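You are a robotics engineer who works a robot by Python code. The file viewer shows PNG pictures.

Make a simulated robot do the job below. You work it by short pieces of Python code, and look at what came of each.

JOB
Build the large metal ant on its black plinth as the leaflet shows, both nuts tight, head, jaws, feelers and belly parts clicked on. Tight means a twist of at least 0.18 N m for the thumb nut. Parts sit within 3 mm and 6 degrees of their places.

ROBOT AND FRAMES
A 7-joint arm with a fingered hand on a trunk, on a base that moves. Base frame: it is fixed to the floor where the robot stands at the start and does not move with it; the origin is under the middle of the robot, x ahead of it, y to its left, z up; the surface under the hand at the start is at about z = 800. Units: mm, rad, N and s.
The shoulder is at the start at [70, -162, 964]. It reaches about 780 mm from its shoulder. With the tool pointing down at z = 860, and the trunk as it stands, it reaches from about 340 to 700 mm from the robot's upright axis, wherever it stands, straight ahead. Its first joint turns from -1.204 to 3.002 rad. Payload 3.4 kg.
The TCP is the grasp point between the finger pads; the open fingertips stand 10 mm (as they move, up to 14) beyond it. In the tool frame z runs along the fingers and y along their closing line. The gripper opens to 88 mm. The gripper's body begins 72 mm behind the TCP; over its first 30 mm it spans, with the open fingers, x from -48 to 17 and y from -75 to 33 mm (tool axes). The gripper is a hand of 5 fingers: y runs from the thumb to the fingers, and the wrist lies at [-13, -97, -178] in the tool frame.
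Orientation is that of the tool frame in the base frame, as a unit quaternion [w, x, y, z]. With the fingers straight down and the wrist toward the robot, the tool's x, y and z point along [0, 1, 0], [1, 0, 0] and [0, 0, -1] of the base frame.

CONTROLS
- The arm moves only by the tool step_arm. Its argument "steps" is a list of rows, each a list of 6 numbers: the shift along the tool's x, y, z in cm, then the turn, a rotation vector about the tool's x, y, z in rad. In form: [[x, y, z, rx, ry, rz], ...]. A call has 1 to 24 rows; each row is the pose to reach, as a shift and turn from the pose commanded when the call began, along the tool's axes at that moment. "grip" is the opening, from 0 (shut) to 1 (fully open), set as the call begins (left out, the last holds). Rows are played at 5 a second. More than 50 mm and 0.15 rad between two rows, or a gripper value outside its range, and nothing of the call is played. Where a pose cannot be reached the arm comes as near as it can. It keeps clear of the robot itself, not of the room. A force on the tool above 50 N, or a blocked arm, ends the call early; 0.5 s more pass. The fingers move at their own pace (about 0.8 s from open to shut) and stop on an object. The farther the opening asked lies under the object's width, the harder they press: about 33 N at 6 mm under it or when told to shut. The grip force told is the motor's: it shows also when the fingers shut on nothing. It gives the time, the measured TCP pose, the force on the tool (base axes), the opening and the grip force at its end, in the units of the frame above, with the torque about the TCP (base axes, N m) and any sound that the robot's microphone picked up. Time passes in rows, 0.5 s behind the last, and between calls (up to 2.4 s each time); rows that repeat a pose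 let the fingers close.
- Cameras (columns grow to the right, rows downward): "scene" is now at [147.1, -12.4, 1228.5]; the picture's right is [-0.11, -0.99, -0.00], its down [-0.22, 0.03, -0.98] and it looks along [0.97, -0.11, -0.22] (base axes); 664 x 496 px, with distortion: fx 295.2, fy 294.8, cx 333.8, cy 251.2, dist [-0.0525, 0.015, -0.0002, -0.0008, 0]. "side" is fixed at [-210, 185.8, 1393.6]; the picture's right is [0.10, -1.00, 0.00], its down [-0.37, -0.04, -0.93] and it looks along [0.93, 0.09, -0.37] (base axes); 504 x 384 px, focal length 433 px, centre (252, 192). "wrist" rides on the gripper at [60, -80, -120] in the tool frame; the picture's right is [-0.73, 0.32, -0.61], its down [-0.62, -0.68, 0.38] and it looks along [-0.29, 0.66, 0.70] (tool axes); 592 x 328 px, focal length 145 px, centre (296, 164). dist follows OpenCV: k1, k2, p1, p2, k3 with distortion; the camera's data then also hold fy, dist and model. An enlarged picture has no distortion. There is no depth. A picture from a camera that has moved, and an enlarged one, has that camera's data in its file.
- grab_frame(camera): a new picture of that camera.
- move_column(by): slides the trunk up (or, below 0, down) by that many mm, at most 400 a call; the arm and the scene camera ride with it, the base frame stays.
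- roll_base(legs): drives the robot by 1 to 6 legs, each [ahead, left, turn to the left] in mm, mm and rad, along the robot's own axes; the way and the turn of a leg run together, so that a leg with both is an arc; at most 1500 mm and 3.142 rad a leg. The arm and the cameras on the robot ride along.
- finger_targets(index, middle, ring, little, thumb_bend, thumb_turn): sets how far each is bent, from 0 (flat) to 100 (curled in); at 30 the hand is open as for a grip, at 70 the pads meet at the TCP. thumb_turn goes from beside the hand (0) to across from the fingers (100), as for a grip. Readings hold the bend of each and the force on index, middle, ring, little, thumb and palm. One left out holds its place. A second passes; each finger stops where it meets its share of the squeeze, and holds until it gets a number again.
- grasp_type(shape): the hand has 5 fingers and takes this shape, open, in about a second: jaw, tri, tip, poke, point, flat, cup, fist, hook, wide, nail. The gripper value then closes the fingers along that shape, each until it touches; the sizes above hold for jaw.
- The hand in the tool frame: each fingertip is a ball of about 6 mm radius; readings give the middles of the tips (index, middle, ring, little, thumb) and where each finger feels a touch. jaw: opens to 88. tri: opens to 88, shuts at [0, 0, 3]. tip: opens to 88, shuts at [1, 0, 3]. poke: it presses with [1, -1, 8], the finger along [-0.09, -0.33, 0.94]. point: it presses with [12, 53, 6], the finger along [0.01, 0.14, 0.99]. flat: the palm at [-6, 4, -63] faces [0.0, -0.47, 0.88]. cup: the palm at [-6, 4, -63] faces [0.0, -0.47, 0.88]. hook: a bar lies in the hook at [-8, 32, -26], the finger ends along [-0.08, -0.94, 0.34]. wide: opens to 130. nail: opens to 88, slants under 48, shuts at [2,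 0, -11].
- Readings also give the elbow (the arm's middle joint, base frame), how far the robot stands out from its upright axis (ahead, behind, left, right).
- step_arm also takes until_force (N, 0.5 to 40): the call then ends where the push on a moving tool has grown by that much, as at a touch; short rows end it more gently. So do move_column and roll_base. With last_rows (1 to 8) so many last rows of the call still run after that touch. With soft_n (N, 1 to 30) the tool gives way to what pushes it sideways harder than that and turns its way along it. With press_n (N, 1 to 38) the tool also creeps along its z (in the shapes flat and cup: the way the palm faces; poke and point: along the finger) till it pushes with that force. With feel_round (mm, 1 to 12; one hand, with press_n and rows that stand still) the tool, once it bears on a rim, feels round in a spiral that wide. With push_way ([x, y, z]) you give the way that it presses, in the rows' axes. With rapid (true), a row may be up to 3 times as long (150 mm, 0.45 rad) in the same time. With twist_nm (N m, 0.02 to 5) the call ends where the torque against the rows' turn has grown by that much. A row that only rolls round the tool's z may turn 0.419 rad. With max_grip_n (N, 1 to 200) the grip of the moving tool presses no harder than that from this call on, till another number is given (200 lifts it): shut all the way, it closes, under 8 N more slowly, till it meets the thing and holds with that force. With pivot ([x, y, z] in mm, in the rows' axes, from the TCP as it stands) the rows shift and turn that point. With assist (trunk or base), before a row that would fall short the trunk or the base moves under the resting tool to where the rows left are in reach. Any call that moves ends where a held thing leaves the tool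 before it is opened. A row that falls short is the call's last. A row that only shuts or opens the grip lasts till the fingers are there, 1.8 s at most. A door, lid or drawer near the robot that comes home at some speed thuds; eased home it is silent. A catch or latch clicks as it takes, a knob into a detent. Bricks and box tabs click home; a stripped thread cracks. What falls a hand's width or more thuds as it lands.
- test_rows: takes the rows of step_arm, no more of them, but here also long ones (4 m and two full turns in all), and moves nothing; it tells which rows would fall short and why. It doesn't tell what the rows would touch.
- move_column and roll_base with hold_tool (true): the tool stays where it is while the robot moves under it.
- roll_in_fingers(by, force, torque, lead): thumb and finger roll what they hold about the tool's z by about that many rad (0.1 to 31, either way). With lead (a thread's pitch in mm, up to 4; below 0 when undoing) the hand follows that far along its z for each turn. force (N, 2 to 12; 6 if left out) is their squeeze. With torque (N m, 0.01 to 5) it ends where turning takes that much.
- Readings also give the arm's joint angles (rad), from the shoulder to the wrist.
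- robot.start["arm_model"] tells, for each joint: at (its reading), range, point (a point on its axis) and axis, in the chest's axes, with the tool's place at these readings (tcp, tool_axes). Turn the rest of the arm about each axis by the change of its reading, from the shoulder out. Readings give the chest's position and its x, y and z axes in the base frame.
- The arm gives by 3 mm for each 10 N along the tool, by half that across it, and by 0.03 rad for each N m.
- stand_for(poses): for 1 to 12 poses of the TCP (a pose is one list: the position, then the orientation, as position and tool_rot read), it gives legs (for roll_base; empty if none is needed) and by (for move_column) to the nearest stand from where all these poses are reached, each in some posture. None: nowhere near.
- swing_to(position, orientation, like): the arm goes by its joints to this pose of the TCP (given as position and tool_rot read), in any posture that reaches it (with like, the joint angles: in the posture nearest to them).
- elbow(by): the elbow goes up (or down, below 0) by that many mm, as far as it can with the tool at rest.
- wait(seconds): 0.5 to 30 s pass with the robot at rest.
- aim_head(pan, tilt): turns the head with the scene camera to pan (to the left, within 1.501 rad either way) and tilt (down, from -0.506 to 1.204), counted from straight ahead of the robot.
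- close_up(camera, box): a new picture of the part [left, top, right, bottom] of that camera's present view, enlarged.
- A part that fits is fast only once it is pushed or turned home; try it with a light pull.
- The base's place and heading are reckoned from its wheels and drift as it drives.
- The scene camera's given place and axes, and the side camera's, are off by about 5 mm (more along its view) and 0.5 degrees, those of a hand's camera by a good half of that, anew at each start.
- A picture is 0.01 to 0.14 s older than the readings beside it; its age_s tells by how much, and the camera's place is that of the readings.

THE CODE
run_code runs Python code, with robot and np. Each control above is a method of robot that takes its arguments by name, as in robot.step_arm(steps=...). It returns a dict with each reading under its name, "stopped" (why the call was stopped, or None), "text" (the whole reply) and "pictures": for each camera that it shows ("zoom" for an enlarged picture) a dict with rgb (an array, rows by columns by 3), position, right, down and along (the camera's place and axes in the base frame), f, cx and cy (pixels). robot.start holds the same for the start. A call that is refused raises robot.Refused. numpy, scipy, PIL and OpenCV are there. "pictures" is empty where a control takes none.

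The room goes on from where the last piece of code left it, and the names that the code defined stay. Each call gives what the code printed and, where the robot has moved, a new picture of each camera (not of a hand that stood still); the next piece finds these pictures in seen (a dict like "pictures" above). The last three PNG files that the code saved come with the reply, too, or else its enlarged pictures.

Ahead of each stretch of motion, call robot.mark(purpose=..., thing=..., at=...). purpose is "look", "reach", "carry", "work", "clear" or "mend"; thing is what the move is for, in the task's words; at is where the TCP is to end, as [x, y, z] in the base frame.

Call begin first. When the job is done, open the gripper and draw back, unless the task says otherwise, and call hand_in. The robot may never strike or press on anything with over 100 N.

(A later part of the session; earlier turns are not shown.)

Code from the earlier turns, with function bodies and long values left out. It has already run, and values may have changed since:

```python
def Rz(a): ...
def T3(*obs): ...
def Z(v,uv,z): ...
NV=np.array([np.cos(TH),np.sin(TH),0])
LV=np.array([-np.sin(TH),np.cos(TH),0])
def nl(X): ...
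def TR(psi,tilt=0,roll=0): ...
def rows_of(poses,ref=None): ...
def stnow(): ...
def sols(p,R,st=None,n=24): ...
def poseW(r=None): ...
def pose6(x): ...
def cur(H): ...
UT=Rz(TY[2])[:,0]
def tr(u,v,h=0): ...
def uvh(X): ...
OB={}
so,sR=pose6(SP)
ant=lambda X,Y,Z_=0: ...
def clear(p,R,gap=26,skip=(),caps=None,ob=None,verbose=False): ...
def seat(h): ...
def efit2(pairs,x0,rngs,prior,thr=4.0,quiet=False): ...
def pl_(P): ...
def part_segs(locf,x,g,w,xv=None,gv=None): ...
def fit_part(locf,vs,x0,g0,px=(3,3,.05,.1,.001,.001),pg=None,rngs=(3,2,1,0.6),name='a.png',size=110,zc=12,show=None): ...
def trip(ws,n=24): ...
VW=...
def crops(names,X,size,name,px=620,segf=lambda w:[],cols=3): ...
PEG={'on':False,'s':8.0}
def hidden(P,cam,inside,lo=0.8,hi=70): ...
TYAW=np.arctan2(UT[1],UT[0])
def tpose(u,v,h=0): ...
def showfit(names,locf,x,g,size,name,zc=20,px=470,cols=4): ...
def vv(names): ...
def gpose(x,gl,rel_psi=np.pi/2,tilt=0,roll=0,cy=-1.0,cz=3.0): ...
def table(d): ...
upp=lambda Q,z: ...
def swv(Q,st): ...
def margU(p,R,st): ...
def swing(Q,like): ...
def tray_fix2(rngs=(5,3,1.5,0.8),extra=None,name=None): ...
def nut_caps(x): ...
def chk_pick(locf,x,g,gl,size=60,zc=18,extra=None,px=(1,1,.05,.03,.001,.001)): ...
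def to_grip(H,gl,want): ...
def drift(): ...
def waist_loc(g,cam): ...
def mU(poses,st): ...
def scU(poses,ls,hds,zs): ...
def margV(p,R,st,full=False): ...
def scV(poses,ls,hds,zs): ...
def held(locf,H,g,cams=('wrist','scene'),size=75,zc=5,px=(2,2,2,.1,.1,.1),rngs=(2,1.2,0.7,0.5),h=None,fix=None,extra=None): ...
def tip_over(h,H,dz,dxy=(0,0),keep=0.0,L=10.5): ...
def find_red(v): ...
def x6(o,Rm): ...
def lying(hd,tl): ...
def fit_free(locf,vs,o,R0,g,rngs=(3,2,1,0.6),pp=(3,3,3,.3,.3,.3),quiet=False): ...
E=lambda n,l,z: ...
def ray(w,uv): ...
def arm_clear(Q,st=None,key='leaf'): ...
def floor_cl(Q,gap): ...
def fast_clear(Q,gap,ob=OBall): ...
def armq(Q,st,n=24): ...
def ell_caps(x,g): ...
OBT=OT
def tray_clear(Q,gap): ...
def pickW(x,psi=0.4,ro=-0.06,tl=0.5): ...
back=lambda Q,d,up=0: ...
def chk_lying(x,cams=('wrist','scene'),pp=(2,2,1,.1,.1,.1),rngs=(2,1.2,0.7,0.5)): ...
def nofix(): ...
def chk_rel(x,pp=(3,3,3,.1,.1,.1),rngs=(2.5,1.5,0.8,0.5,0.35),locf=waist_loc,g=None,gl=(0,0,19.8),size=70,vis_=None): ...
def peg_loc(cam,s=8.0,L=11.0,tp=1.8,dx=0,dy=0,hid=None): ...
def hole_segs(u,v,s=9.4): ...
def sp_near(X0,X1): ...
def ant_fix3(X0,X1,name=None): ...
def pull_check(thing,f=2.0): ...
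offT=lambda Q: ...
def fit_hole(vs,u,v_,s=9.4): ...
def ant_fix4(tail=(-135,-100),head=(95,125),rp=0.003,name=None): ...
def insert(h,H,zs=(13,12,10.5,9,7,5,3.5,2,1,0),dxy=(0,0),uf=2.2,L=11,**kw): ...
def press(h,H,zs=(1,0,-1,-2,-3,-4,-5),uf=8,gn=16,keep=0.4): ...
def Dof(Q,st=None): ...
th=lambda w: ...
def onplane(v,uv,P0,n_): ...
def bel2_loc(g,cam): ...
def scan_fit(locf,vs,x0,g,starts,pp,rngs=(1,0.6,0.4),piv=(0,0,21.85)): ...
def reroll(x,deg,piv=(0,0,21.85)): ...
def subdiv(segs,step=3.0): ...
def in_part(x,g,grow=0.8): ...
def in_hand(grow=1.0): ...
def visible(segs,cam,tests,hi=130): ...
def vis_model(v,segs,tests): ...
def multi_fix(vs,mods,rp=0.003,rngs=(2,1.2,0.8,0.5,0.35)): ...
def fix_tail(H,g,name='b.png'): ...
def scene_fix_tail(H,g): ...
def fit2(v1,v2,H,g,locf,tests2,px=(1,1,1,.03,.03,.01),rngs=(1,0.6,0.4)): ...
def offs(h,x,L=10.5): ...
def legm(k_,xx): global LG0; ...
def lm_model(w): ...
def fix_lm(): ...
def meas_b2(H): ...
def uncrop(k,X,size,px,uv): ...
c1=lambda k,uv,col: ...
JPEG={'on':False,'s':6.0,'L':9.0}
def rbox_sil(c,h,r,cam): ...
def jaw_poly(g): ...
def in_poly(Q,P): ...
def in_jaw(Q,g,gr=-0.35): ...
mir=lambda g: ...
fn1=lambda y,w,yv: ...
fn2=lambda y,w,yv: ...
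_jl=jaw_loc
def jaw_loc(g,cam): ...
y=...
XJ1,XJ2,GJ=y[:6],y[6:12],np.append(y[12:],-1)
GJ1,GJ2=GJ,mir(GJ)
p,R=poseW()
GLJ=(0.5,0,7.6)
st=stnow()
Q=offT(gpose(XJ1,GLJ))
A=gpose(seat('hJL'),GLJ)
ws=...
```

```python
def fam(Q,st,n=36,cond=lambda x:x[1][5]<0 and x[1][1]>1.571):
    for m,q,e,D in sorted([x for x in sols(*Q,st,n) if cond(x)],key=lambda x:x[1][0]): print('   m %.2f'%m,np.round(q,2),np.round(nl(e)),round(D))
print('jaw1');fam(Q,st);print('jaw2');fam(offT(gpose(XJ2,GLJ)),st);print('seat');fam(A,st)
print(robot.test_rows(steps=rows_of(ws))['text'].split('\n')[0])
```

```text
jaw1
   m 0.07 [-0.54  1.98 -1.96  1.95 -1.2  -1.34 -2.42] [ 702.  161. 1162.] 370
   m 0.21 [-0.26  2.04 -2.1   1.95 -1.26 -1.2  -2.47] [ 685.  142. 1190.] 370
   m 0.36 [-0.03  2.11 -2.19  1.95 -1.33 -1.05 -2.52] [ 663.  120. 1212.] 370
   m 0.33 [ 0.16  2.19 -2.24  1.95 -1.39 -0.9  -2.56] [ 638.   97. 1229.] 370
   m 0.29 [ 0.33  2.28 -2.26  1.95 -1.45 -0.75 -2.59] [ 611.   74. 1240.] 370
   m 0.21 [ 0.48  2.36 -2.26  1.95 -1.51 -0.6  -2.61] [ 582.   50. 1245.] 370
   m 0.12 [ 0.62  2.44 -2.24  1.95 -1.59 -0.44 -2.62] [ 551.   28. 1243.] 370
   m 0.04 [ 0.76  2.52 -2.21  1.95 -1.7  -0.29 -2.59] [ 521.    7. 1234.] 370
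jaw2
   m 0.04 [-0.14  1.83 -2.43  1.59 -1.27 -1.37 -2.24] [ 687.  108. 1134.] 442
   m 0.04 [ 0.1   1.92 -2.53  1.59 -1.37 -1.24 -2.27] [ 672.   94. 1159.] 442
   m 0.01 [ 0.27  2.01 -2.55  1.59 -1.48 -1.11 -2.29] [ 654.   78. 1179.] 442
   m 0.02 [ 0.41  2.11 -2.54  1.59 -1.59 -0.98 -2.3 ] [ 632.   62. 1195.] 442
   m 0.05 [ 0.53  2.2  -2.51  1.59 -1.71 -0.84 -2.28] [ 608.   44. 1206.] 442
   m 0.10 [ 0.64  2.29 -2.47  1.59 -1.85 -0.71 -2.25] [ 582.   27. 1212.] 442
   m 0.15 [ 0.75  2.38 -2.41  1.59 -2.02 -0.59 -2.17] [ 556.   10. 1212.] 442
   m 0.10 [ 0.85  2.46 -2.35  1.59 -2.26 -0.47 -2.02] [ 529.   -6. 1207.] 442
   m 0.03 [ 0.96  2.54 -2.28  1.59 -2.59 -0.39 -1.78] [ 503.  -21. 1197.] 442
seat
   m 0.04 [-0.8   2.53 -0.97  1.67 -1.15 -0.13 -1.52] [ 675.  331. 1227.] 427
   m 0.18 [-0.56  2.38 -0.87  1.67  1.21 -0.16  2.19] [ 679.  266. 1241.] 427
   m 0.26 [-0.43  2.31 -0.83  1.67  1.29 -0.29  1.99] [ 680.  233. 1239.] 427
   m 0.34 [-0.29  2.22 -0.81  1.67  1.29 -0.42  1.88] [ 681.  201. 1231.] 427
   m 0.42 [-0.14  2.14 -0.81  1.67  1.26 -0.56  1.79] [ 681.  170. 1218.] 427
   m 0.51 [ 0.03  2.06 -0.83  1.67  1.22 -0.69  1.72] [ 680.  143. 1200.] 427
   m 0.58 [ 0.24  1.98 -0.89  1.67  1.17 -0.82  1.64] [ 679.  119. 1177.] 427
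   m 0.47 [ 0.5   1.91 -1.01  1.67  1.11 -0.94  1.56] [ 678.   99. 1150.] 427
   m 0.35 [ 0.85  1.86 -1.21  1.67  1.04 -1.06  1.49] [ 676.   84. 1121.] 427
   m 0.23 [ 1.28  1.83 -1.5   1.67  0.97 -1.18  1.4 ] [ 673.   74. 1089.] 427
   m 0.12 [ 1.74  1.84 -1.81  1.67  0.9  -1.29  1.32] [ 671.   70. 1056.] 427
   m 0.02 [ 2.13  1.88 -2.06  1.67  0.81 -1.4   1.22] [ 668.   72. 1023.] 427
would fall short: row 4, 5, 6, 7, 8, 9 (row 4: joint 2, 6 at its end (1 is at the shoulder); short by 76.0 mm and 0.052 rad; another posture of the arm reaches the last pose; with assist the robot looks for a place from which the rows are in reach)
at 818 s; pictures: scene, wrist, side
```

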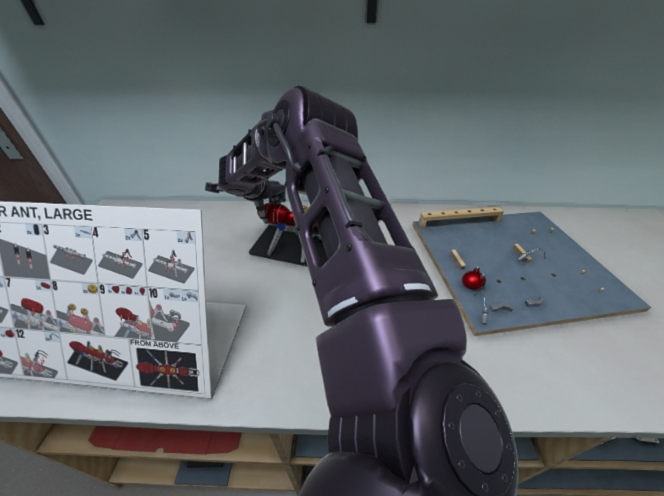

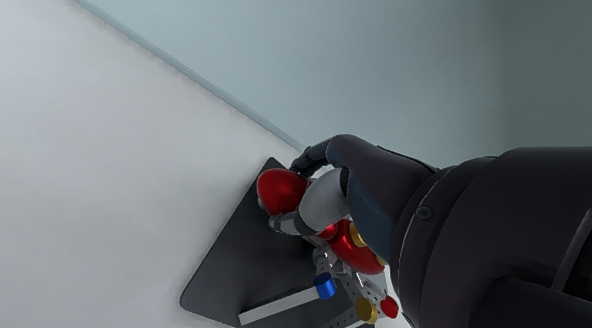

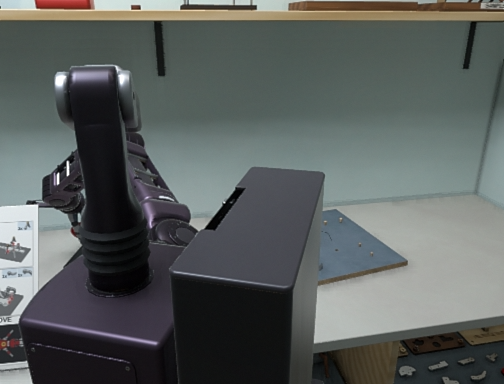

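```python
def emul(ws,st2,st1=None):
    n1,l1,h1,z1=st1 or stnow();n2,l2,h2,z2=st2;c1=NV*n1+LV*l1+[0,0,z1];c2=NV*n2+LV*l2+[0,0,z2];Rr=Rz(h1-h2)
    return [(c1+Rr@(np.array(P)-c2),Rr@Rm) for P,Rm in ws]
def etest(ws,st2):
    try: t=robot.test_rows(steps=rows_of(emul(ws,st2)))['text'].split('\n')[0]
    except robot.Refused as e: return 'REF '+str(e)[:80]
    return 'ok' if 'every row' in t else t[18:].split('(')[0].strip()
XH=tpose(50,115);GLH=(0,0,16)
QJ1,QJ2,QH=offT(gpose(XJ1,GLJ)),offT(gpose(XJ2,GLJ)),offT(gpose(XH,GLH));AJ1,AJ2,AH=gpose(seat('hJL'),GLJ),gpose(seat('hJR'),GLJ),gpose(seat('hH'),GLH)
seq=[upp((p,R),85),(np.array([800,470,955.]),TR(0.25,0,0.0)),upp(QJ1,90),QJ1,upp(QJ1,90),upp(AJ1,60),AJ1,upp(AJ1,60),upp(QJ2,90),QJ2,upp(QJ2,90),upp(AJ2,60),AJ2,upp(AJ2,60),upp(QH,90),QH,upp(QH,70),upp(AH,60),AH]
import time;t0=time.time()
for hd in (1.418,1.15,0.9,0.6):
    print(hd,[(l,etest(seq,(244,l,hd,1074))) for l in (350,257,170,90,0)])
print(time.time()-t0)
```

```text
1.418 [(350, 'row 3, 4, 5, 6, 9, 10, 11, 12, 15, 16, 17, 18'), (257, 'row 3, 4, 5, 6, 9, 10, 11, 12, 15, 16, 17, 18'), (170, 'row 3, 4, 5, 6, 9, 10, 11, 12, 16, 17'), (90, 'row 1, 2, 3, 4, 5, 9, 10, 11, 12'), (0, 'row 1, 2, 3, 4, 5, 9, 10, 11')]
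1.15 [(350, 'row 3, 4, 5, 18'), (257, 'row 4, 5, 6'), (170, 'row 1, 2, 10, 11'), (90, 'row 1, 2'), (0, 'row 1, 2, 3, 4, 5, 6, 7, 8, 12, 13, 14, 18, 19')]
0.9 [(350, 'row 1'), (257, 'row 1, 2'), (170, 'row 1, 2, 3'), (90, 'row 1, 2, 6, 7, 8, 12, 13, 14, 18, 19'), (0, 'row 1, 2, 6, 7, 8, 9, 12, 13, 14, 15, 18, 19')]
0.6 [(350, 'row 1, 2, 19'), (257, 'row 1, 2, 6, 7, 8, 12, 13, 14, 18, 19'), (170, 'row 1, 2, 6, 7, 8, 9, 12, 13, 14, 15, 18, 19'), (90, 'row 1, 2, 3, 6, 7, 8, 9, 12, 13, 14, 15, 18, 19'), (0, 'row 1, 2, 3, 6, 7, 8, 9, 12, 13, 14, 15, 18, 19')]
35.52107000350952
at 818 s; pictures: scene, wrist, side
```

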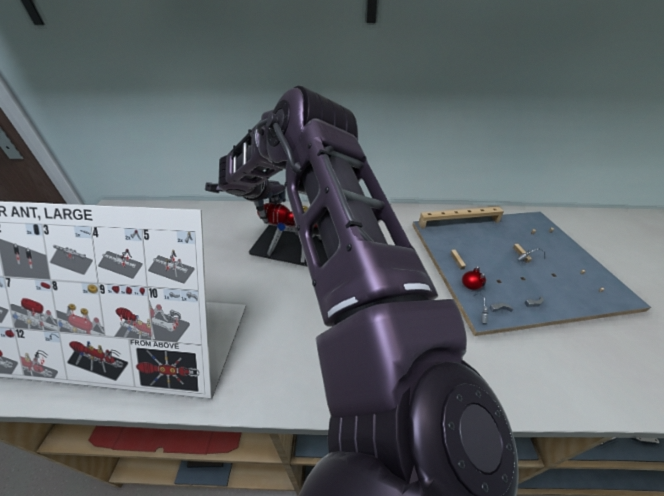

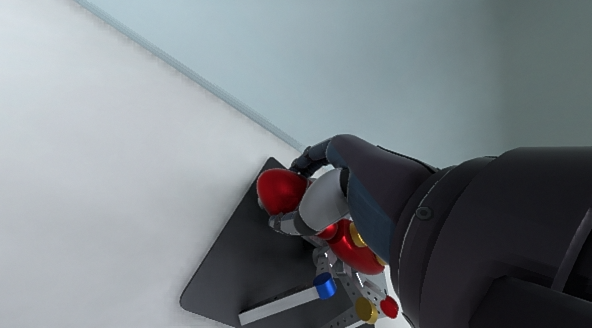

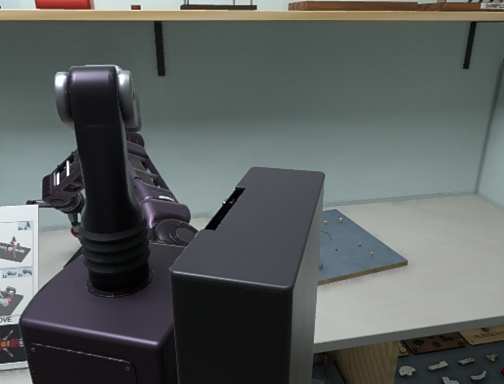

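```python
crops(['W_fe1','U_fe1','V_fe1'],tr(28,27,16),50,'a.png',px=620)
crops(['X_fe2','Xs_fe2','K_fe2','L_fe2','W_fe2','Y_sc'],tr(212,168,16),50,'b.png',px=620)
crops(['W_head','X_head','U_head','V_head','K_head','L_head','Ws_head','Ws_all'],tr(52,115,22),70,'c.png',px=470,cols=4)
```

```text
at 818 s; pictures: a.png, b.png, c.png
```

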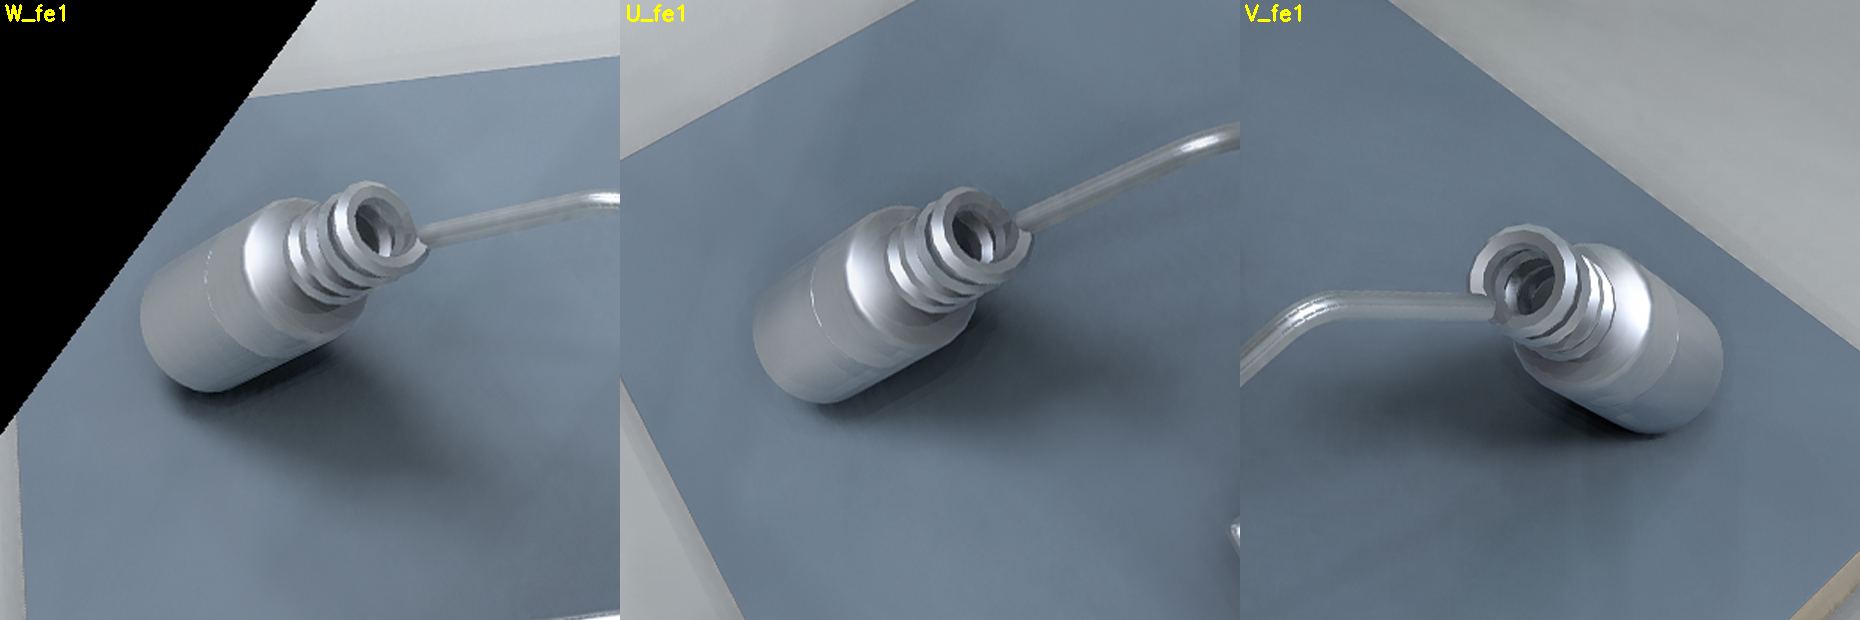

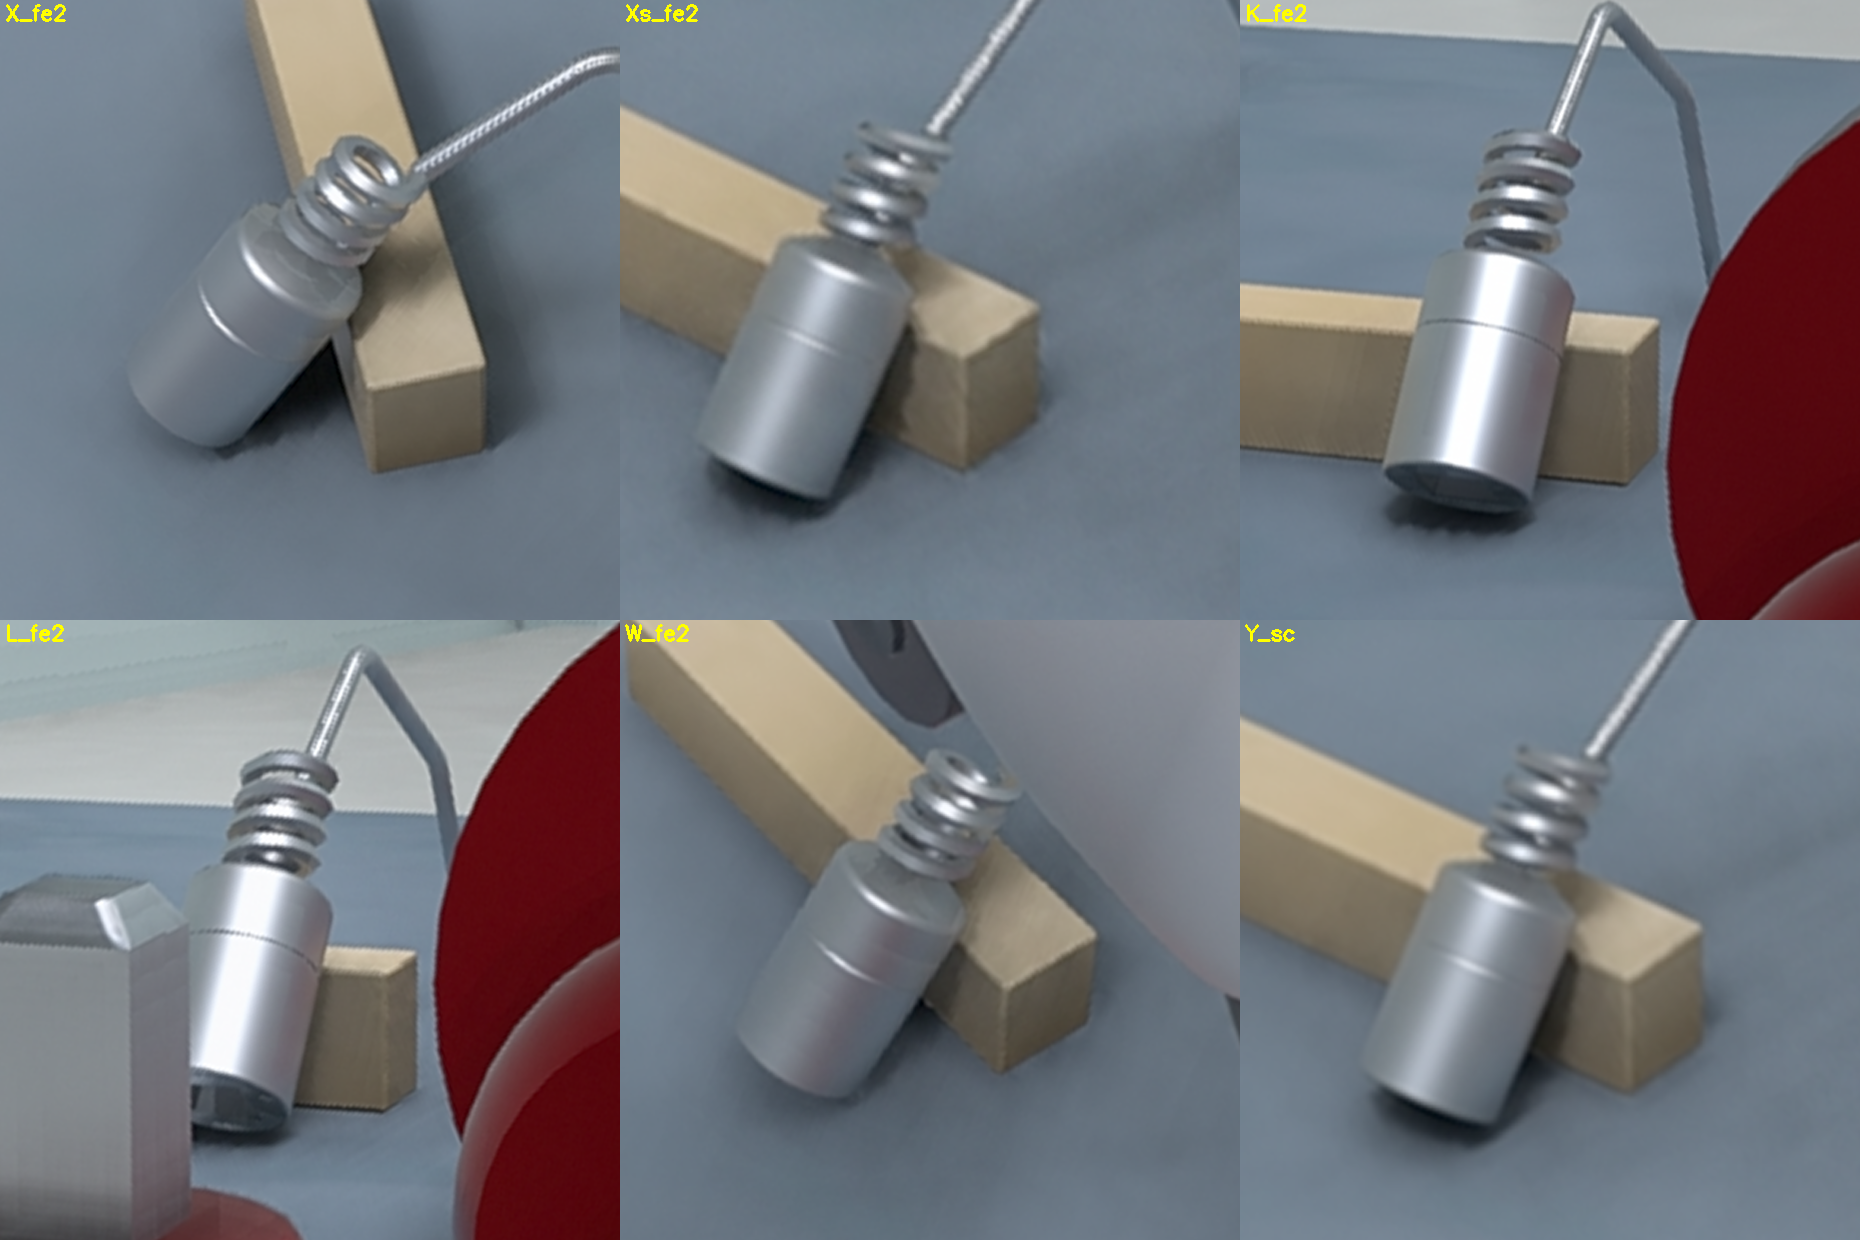

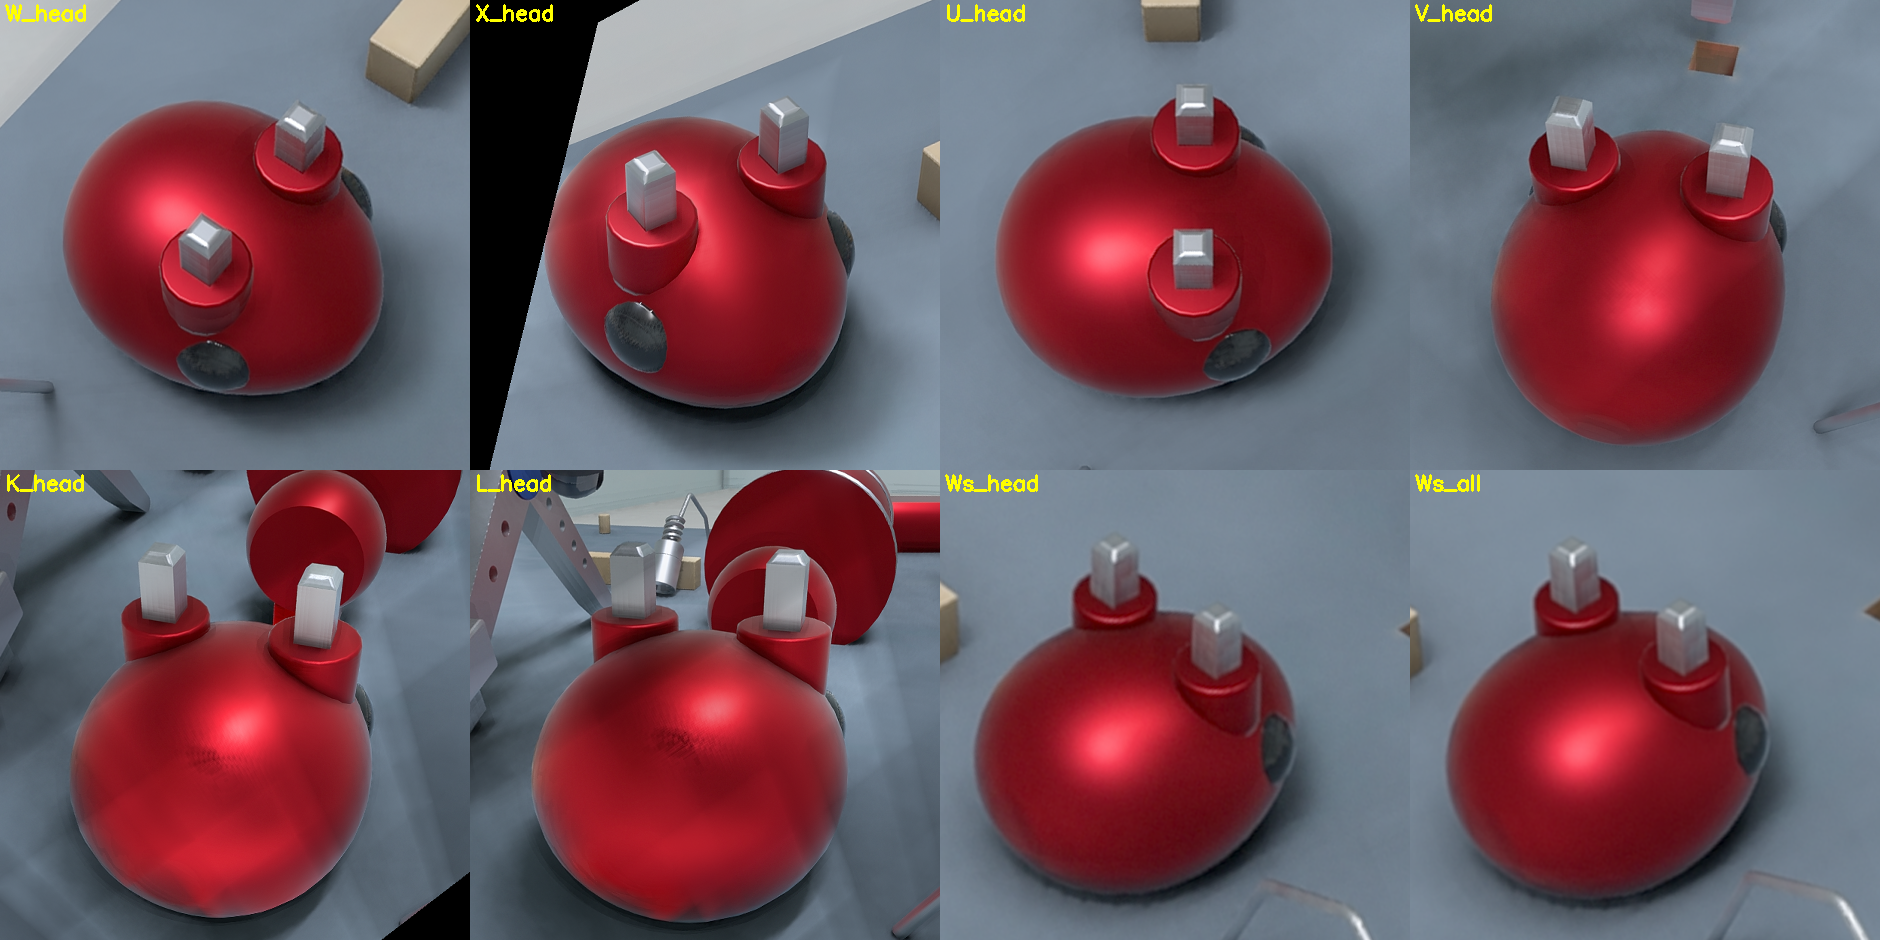

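```python
def cyl_sil(a,b,r,cam,t0=0.08,t1=0.92,n=1):
    a,b=np.array(a,float),np.array(b,float);t=(b-a)/np.linalg.norm(b-a);v=cam-a;v=v-t*(v@t);d=np.linalg.norm(v);v/=d;w=np.cross(t,v);c=r/d;s=np.sqrt(1-c*c);out=[]
    for sg in (1,-1):
        o=r*(c*v+sg*s*w);ts=np.linspace(t0,t1,n+1);out+=[(a+(b-a)*ts[i]+o,a+(b-a)*ts[i+1]+o) for i in range(n)]
    return out
def in_fe(Q,g,gr=-0.3):
    r,L=g[:2];rho=np.hypot(Q[:,0],Q[:,1]);return ((rho<r+gr)&(Q[:,2]>-gr)&(Q[:,2]<L+gr))|((rho<3.9+gr)&(Q[:,2]>L)&(Q[:,2]<g[4]+1))
def fe_loc(g,cam):
    r,L,zs,x0,z0,x1,z1,x2,z2,x3,z3,rw=g[:12];out=cyl_sil([0,0,0],[0,0,L],r,cam,n=3);mk=[True]*6
    tt=np.linspace(0,2*np.pi,25);C=np.column_stack([np.cos(tt),np.sin(tt),0*tt]);N=(C[:-1]+C[1:])/2;f=(N@cam-r)/np.linalg.norm(cam-[0,0,L/2])
    P=C*(r-0.1);out+=pl_(P);mk+=list((f>0.15)|(cam[2]<-5))
    P=C*r+[0,0,zs];out+=pl_(P);mk+=[False]*24
    P=C*(r-0.2)+[0,0,L];out+=pl_(P);mk+=list(f<-0.1)
    W=np.array([[x0,0,z0],[x1,0,z1],[x2,0,z2],[x3,0,z3]])
    for i in range(3): out+=cyl_sil(W[i],W[i+1],rw,cam,0.14,0.88,3);mk+=[True]*6
    out=np.array(out,float);return out,np.array(mk,bool)&~hidden(out.mean(1),cam,lambda Q:in_fe(Q,g),lo=1.0,hi=70)
GF=np.array([6,19.5,13.5,3,33.4,10.2,50.5,35.1,53.1,59.4,40.8,0.85])
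XF2=np.array([*tr(198.5,168.4,3.6),TYAW,np.radians(36.6),0])
tp=Z(VW['W_fe1'],uncrop('W_fe1',tr(28,50,15),130,470,(356,271)),816.9);print(uvh(tp))
pts={'P0':[('W_fe1',(420,238),0),('U_fe1',(1020,226),1),('V_fe1',(1492,306),2)],'P1':[('W_fe1',(603,199),0),('U_fe1',(1225,135),1),('V_fe1',(1318,305),2)]}
Pw={}
for k,o in pts.items():
    P=T3(*[(VW[a],uncrop(a,tr(28,27,16),50,620,(uv[0]-620*c,uv[1]))) for a,uv,c in o]);P=P[0] if isinstance(P,tuple) else P;Pw[k]=P;print(k,uvh(P).round(1))
dv=(tp-Pw['P0'])*[1,1,0];dv/=np.linalg.norm(dv);XF1=np.array([*(tp-dv*72+[0,0,2.6]),np.arctan2(dv[1],dv[0]),np.radians(36.6),0]);print(uvh(XF1[:3]),XF1[3])
crops(['W_fe1','U_fe1','V_fe1'],tr(28,48,16),100,'a.png',px=620,segf=lambda w:part_segs(fe_loc,XF1,GF,w))
crops(['X_fe2','K_fe2','L_fe2'],tr(232,168,16),100,'b.png',px=620,segf=lambda w:part_segs(fe_loc,XF2,GF,w))
```

```text
[37.91 84.26  0.99]
P0 [27.2 36.4 25.9]
P1 [30.4 51.1 36.5]
[22.13 14.01  3.59] 0.24080300056567086
at 818 s; pictures: a.png, b.png
```

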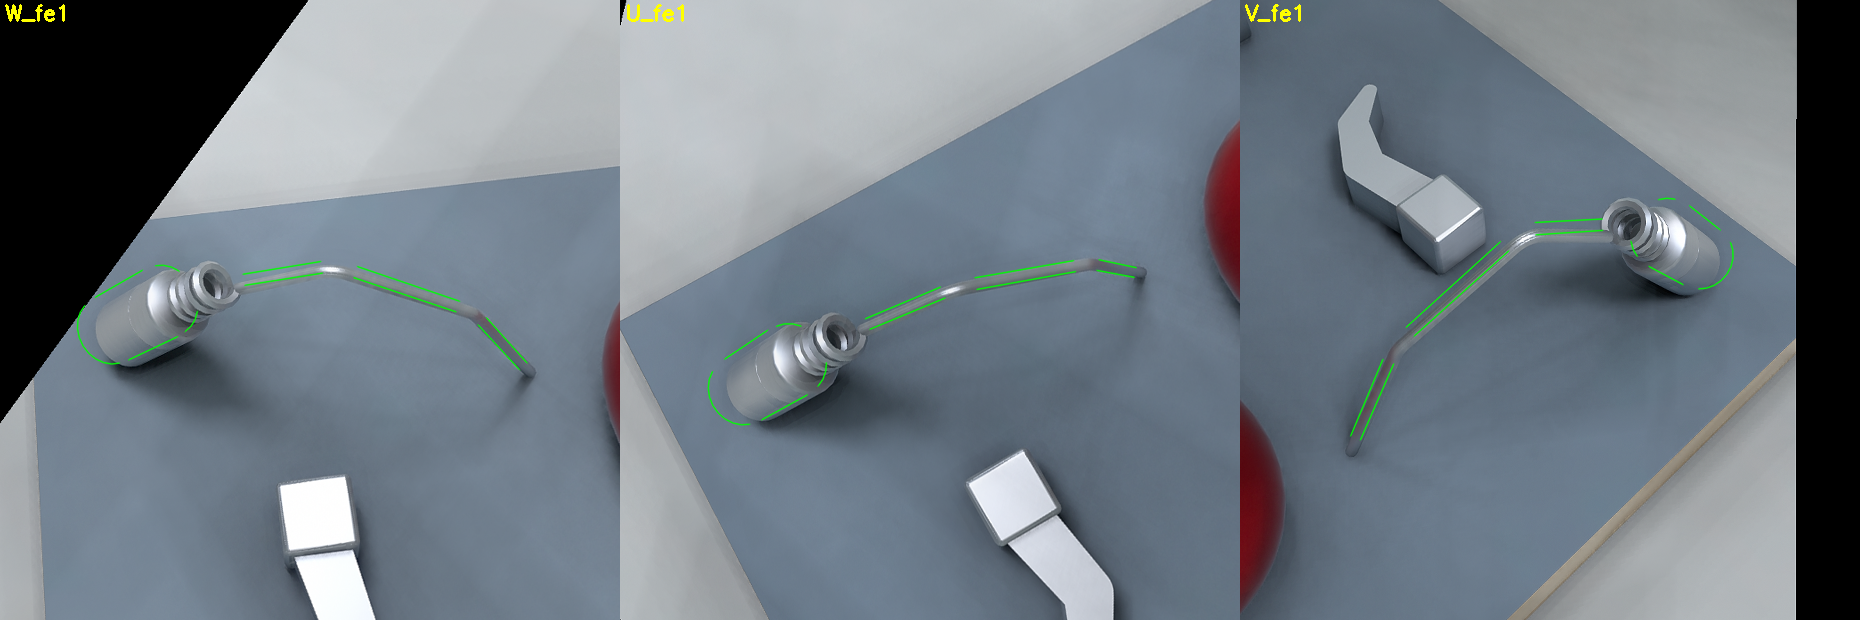

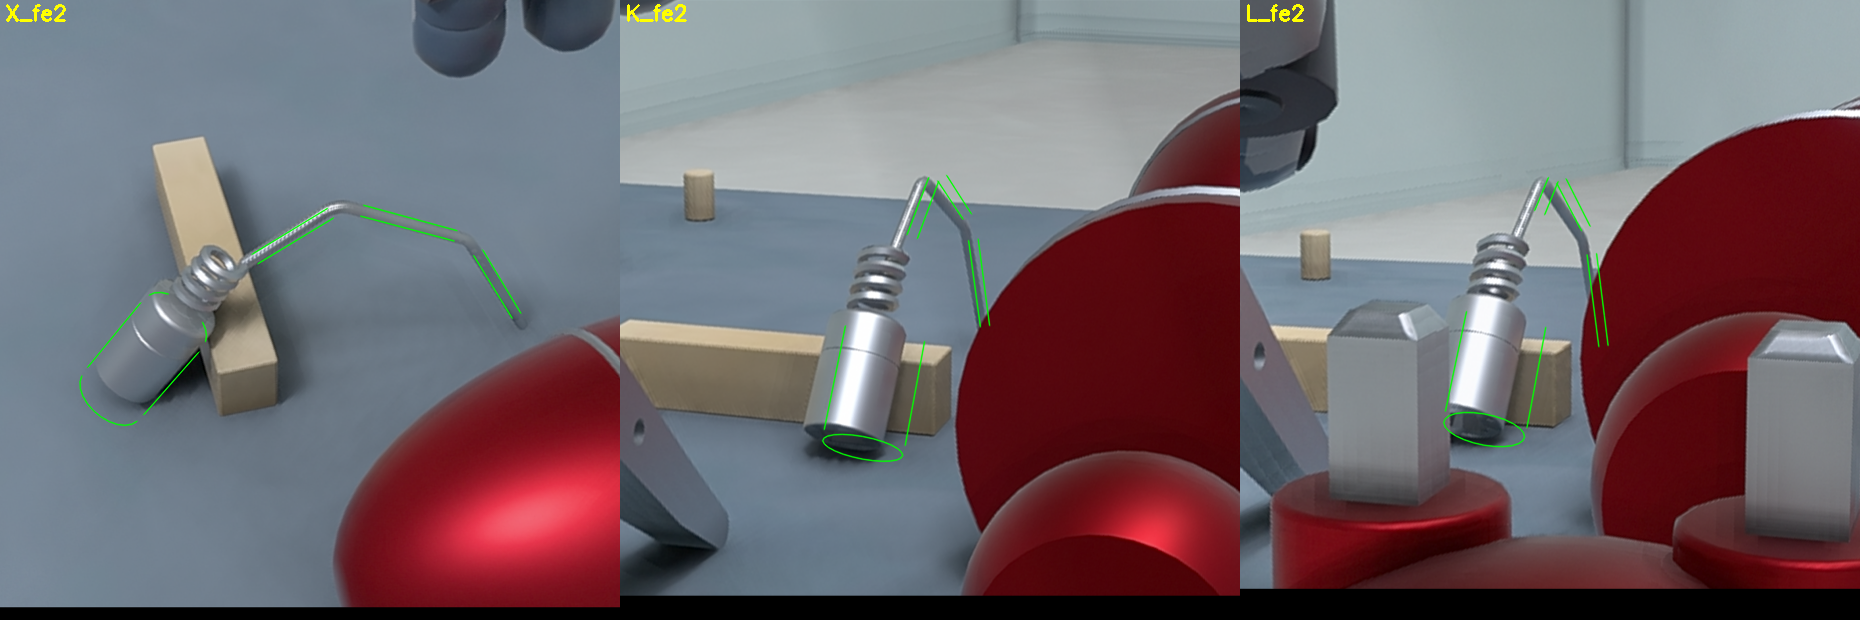

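```python
pk={'P0':[(238,289),(862,329),(1614,236)],'P1':[(333,268),(956,289),(1527,237)],'P2':[(477,314),(1094,263),(1394,355)],'P3':[(530,372),(1141,272),(1351,452)],'C':[(212,280),(837,331),(1629,222)]}
ks=('W_fe1','U_fe1','V_fe1');Pw={}
for k,o in pk.items():
    P=T3(*[(VW[a],uncrop(a,tr(28,48,16),100,620,(uv[0]-620*c,uv[1]))) for c,(a,uv) in enumerate(zip(ks,o))]);Pw[k]=P[0] if isinstance(P,tuple) else P;print(k,uvh(Pw[k]).round(1))
def sock_loc(g,cam):
    o,m=fe_loc(g,cam);m=m.copy();m[-18:]=False;return o,m
XF1[:3]+=dv*3+UT*0.7
x_,g_=fit_part(sock_loc,vv(ks),XF1,GF,px=(3,3,1,.02,.1,.02),pg=[.3,2]+[1e-4]*10,rngs=(2.5,1.5,1,0.6,0.4),name=None)
o_,R_=pose6(x_);print({k:(R_.T@(P-o_)).round(1) for k,P in Pw.items()})
crops(ks,tr(28,27,16),50,'a.png',px=620,segf=lambda w:part_segs(sock_loc,x_,g_,w))
```

```text
P0 [26.9 36.6 26. ]
P1 [30.3 51.2 36.3]
P2 [35.1 73.3 23.4]
P3 [37.7 84.6  0.3]
C [26.  33.4 27.8]
efit n 101 median 0.04 inliers 1.00 | pose [659.15 218.9  819.61] [13.87 35.78 -0.11] shape [ 6.01 18.05 13.5   3.   33.4  10.2  50.5  35.1  53.1  59.4  40.8   0.85]
{'P0': array([ 3.2,  0.4, 29.8]), 'P1': array([ 9.3,  0.2, 46.9]), 'P2': array([35.2,  0.3, 49.6]), 'P3': array([58.1,  0.3, 37.7]), 'C': array([-0.6,  0.6, 29.3])}
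at 818 s; pictures: a.png
```

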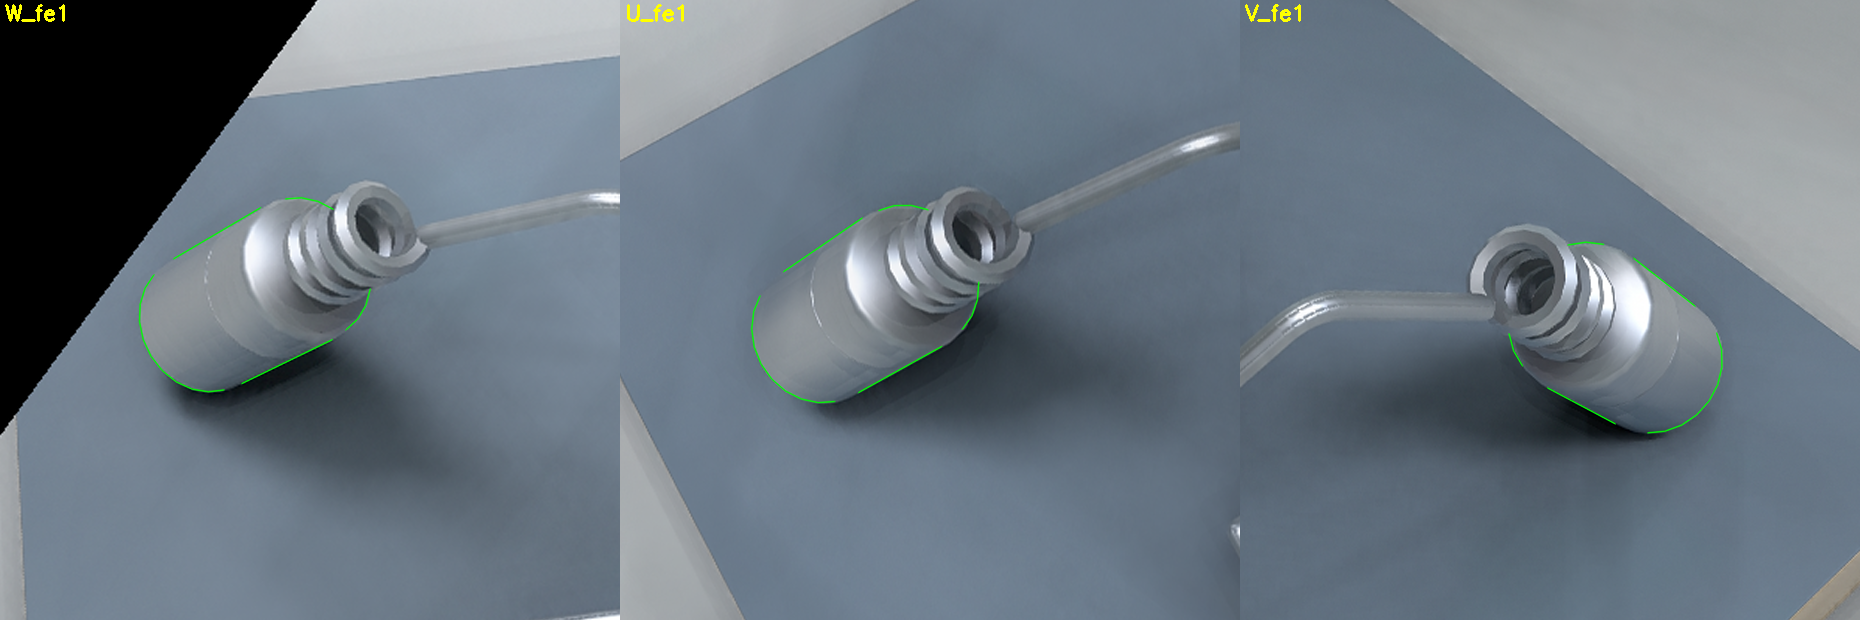

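```python
GF=np.array([6,18,13.0,3.2,29.8,9.3,46.9,35.2,49.6,58.1,37.7,0.85]);XF1=x_.copy();XF1[:3]+=R_[:,1]*0.1;XF1[3]+=0.004
XF1,GF=fit_part(fe_loc,vv(ks),XF1,GF,px=(1,1,.5,.02,.03,.02),pg=[.1,.3,1e-4]+[.6]*8+[.1],rngs=(0.6,0.5,0.35),name=None)
crops(ks,tr(28,48,16),90,'a.png',px=620,segf=lambda w:part_segs(fe_loc,XF1,GF,w))
XF2=np.array([*tr(202.5,170.7,3.6),TYAW-0.02,XF1[4],0]);k2=('X_fe2','K_fe2','L_fe2','W_fe2')
x_,_=fit_part(sock_loc,vv(k2),XF2,GF,px=(3,3,.3,.02,.02,.02),rngs=(2.5,1.5,1,0.6,0.4),name=None)
crops(k2,tr(232,168,16),100,'b.png',px=470,cols=4,segf=lambda w:part_segs(fe_loc,x_,GF,w));print(uvh(x_[:3]))
HS={'pins':True}
def ell_sil(c,ax,cam,n=48):
    d=(cam-c)/ax;L=np.linalg.norm(d);u=d/L;e1=np.cross(u,[0,0,1.]);e1/=np.linalg.norm(e1);e2=np.cross(u,e1);t=np.linspace(0,2*np.pi,n+1)
    return c+ax*(u/L+np.sqrt(1-1/L**2)*(np.outer(np.cos(t),e1)+np.outer(np.sin(t),e2)))
def in_head(Q,g,gr=-0.3):
    xc,hc,a,b,c,px_,py_,rb,zb,sp,zp=g[:11];e=((((Q-[xc,0,hc])/(np.array([a,b,c])+gr))**2).sum(1)<1)&(Q[:,2]>0)
    d=np.column_stack([Q[:,0]-px_,np.abs(Q[:,1])-py_]);return e|((np.hypot(*d.T)<rb+gr)&(Q[:,2]<zb+gr)&(Q[:,2]>hc))|((np.abs(d).max(1)<sp/2+gr)&(Q[:,2]<zp+gr)&(Q[:,2]>hc))
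def pin_loc(cx,cy,s,z0,z1,cam,ch=1.4,ins=0.9):
    h=s/2;C=np.array([[1,1],[-1,1],[-1,-1],[1,-1]],float);N=np.array([[0,1],[-1,0],[0,-1],[1,0]],float);o=np.array([cx,cy]);fv=[(n@(cam[:2]-o))>h for n in N];out=[];mk=[]
    for i in range(4):
        c,d=C[i],C[(i+1)%4];zm=(z0+z1-ch)/2
        out+=[([*(o+c*h),z0+0.6],[*(o+c*h),zm]),([*(o+c*h),zm],[*(o+c*h),z1-ch-0.3]),([*(o+(c*.85+d*.15)*h),z0],[*(o+(c*.15+d*.85)*h),z0])];mk+=[fv[i]!=fv[i-1]]*2+[fv[i]]
    return out,mk
def head_loc(g,cam):
    xc,hc,a,b,c,px_,py_,rb,zb,sp,zp=g[:11];P=ell_sil(np.array([xc,0,hc]),np.array([a,b,c]),cam);out=pl_(P);M=(P[:-1]+P[1:])/2;mk=list((M[:,2]>0.5)&(M[:,0]<xc+HS.get('xmax',9)))
    tt=np.linspace(0,2*np.pi,19);C=np.column_stack([np.cos(tt),np.sin(tt),0*tt]);N=(C[:-1]+C[1:])/2
    for s in (1,-1):
        c0=np.array([px_,s*py_,zb]);o,m=pin_loc(px_,s*py_,sp,zb,zp,cam);out+=o;mk+=m
        out+=cyl_sil(c0-[0,0,6],c0-[0,0,0.6],rb,cam,0,1,2);mk+=[True]*4
        v=cam-c0;out+=pl_(c0-[0,0,0.15]+C*(rb-0.15));mk+=list(N@v/np.linalg.norm(v)<-0.05)
    o,m=peg_loc(cam,8.0,dx=g[11]);out+=o;mk+=[bool(k) and PEG['on'] for k in m]
    out=np.array(out,float);M=out.mean(1);mk=np.array(mk,bool)&~hidden(M,cam,lambda Q:in_head(Q,g),lo=0.0,hi=60)
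    return out,mk
PEG['on']=False
GH=np.array([0,15,25,21.5,21.5,7,11,6,36,5,47,0.])
kh=['W_head','X_head','U_head','V_head','K_head','L_head']
pk={'pinN':[('W_head',(203,231),0),('X_head',(650,161),1),('U_head',(1193,238),2),('V_head',(1732,130),3)],'pinF':[('W_head',(300,114),0),('X_head',(785,104),1),('U_head',(1194,91),2),('V_head',(1570,102),3)],
'baseN':[('W_head',(209,284),0),('X_head',(646,229),1)]}
for k,o in pk.items():
    P=T3(*[(VW[a],uncrop(a,tr(52,115,22),70,470,(uv[0]-470*c,uv[1]))) for a,uv,c in o]);P=P[0] if isinstance(P,tuple) else P;print(k,(uvh(P)-[50,115,0]).round(1))
crops(kh,tr(52,115,22),70,'c.png',px=620,segf=lambda w:part_segs(head_loc,XH,GH,w))
```

```text
efit n 240 median 0.04 inliers 1.00 | pose [659.16 218.88 819.59] [14.23 35.62  0.03] shape [ 6.01 18.07 13.    3.25 29.78  9.04 46.72 34.48 49.59 58.02 37.54  0.95]
efit n 187 median 0.09 inliers 1.00 | pose [877.92 128.29 819.76] [-65.04  36.57   0.67] shape 
[201.58 172.5    3.85]
pinN [  5.2 -10.8  44.5]
pinF [ 5.2 11.  44.8]
baseN [  7.3 -13.1  34.3]
at 818 s; pictures: a.png, b.png, c.png
```

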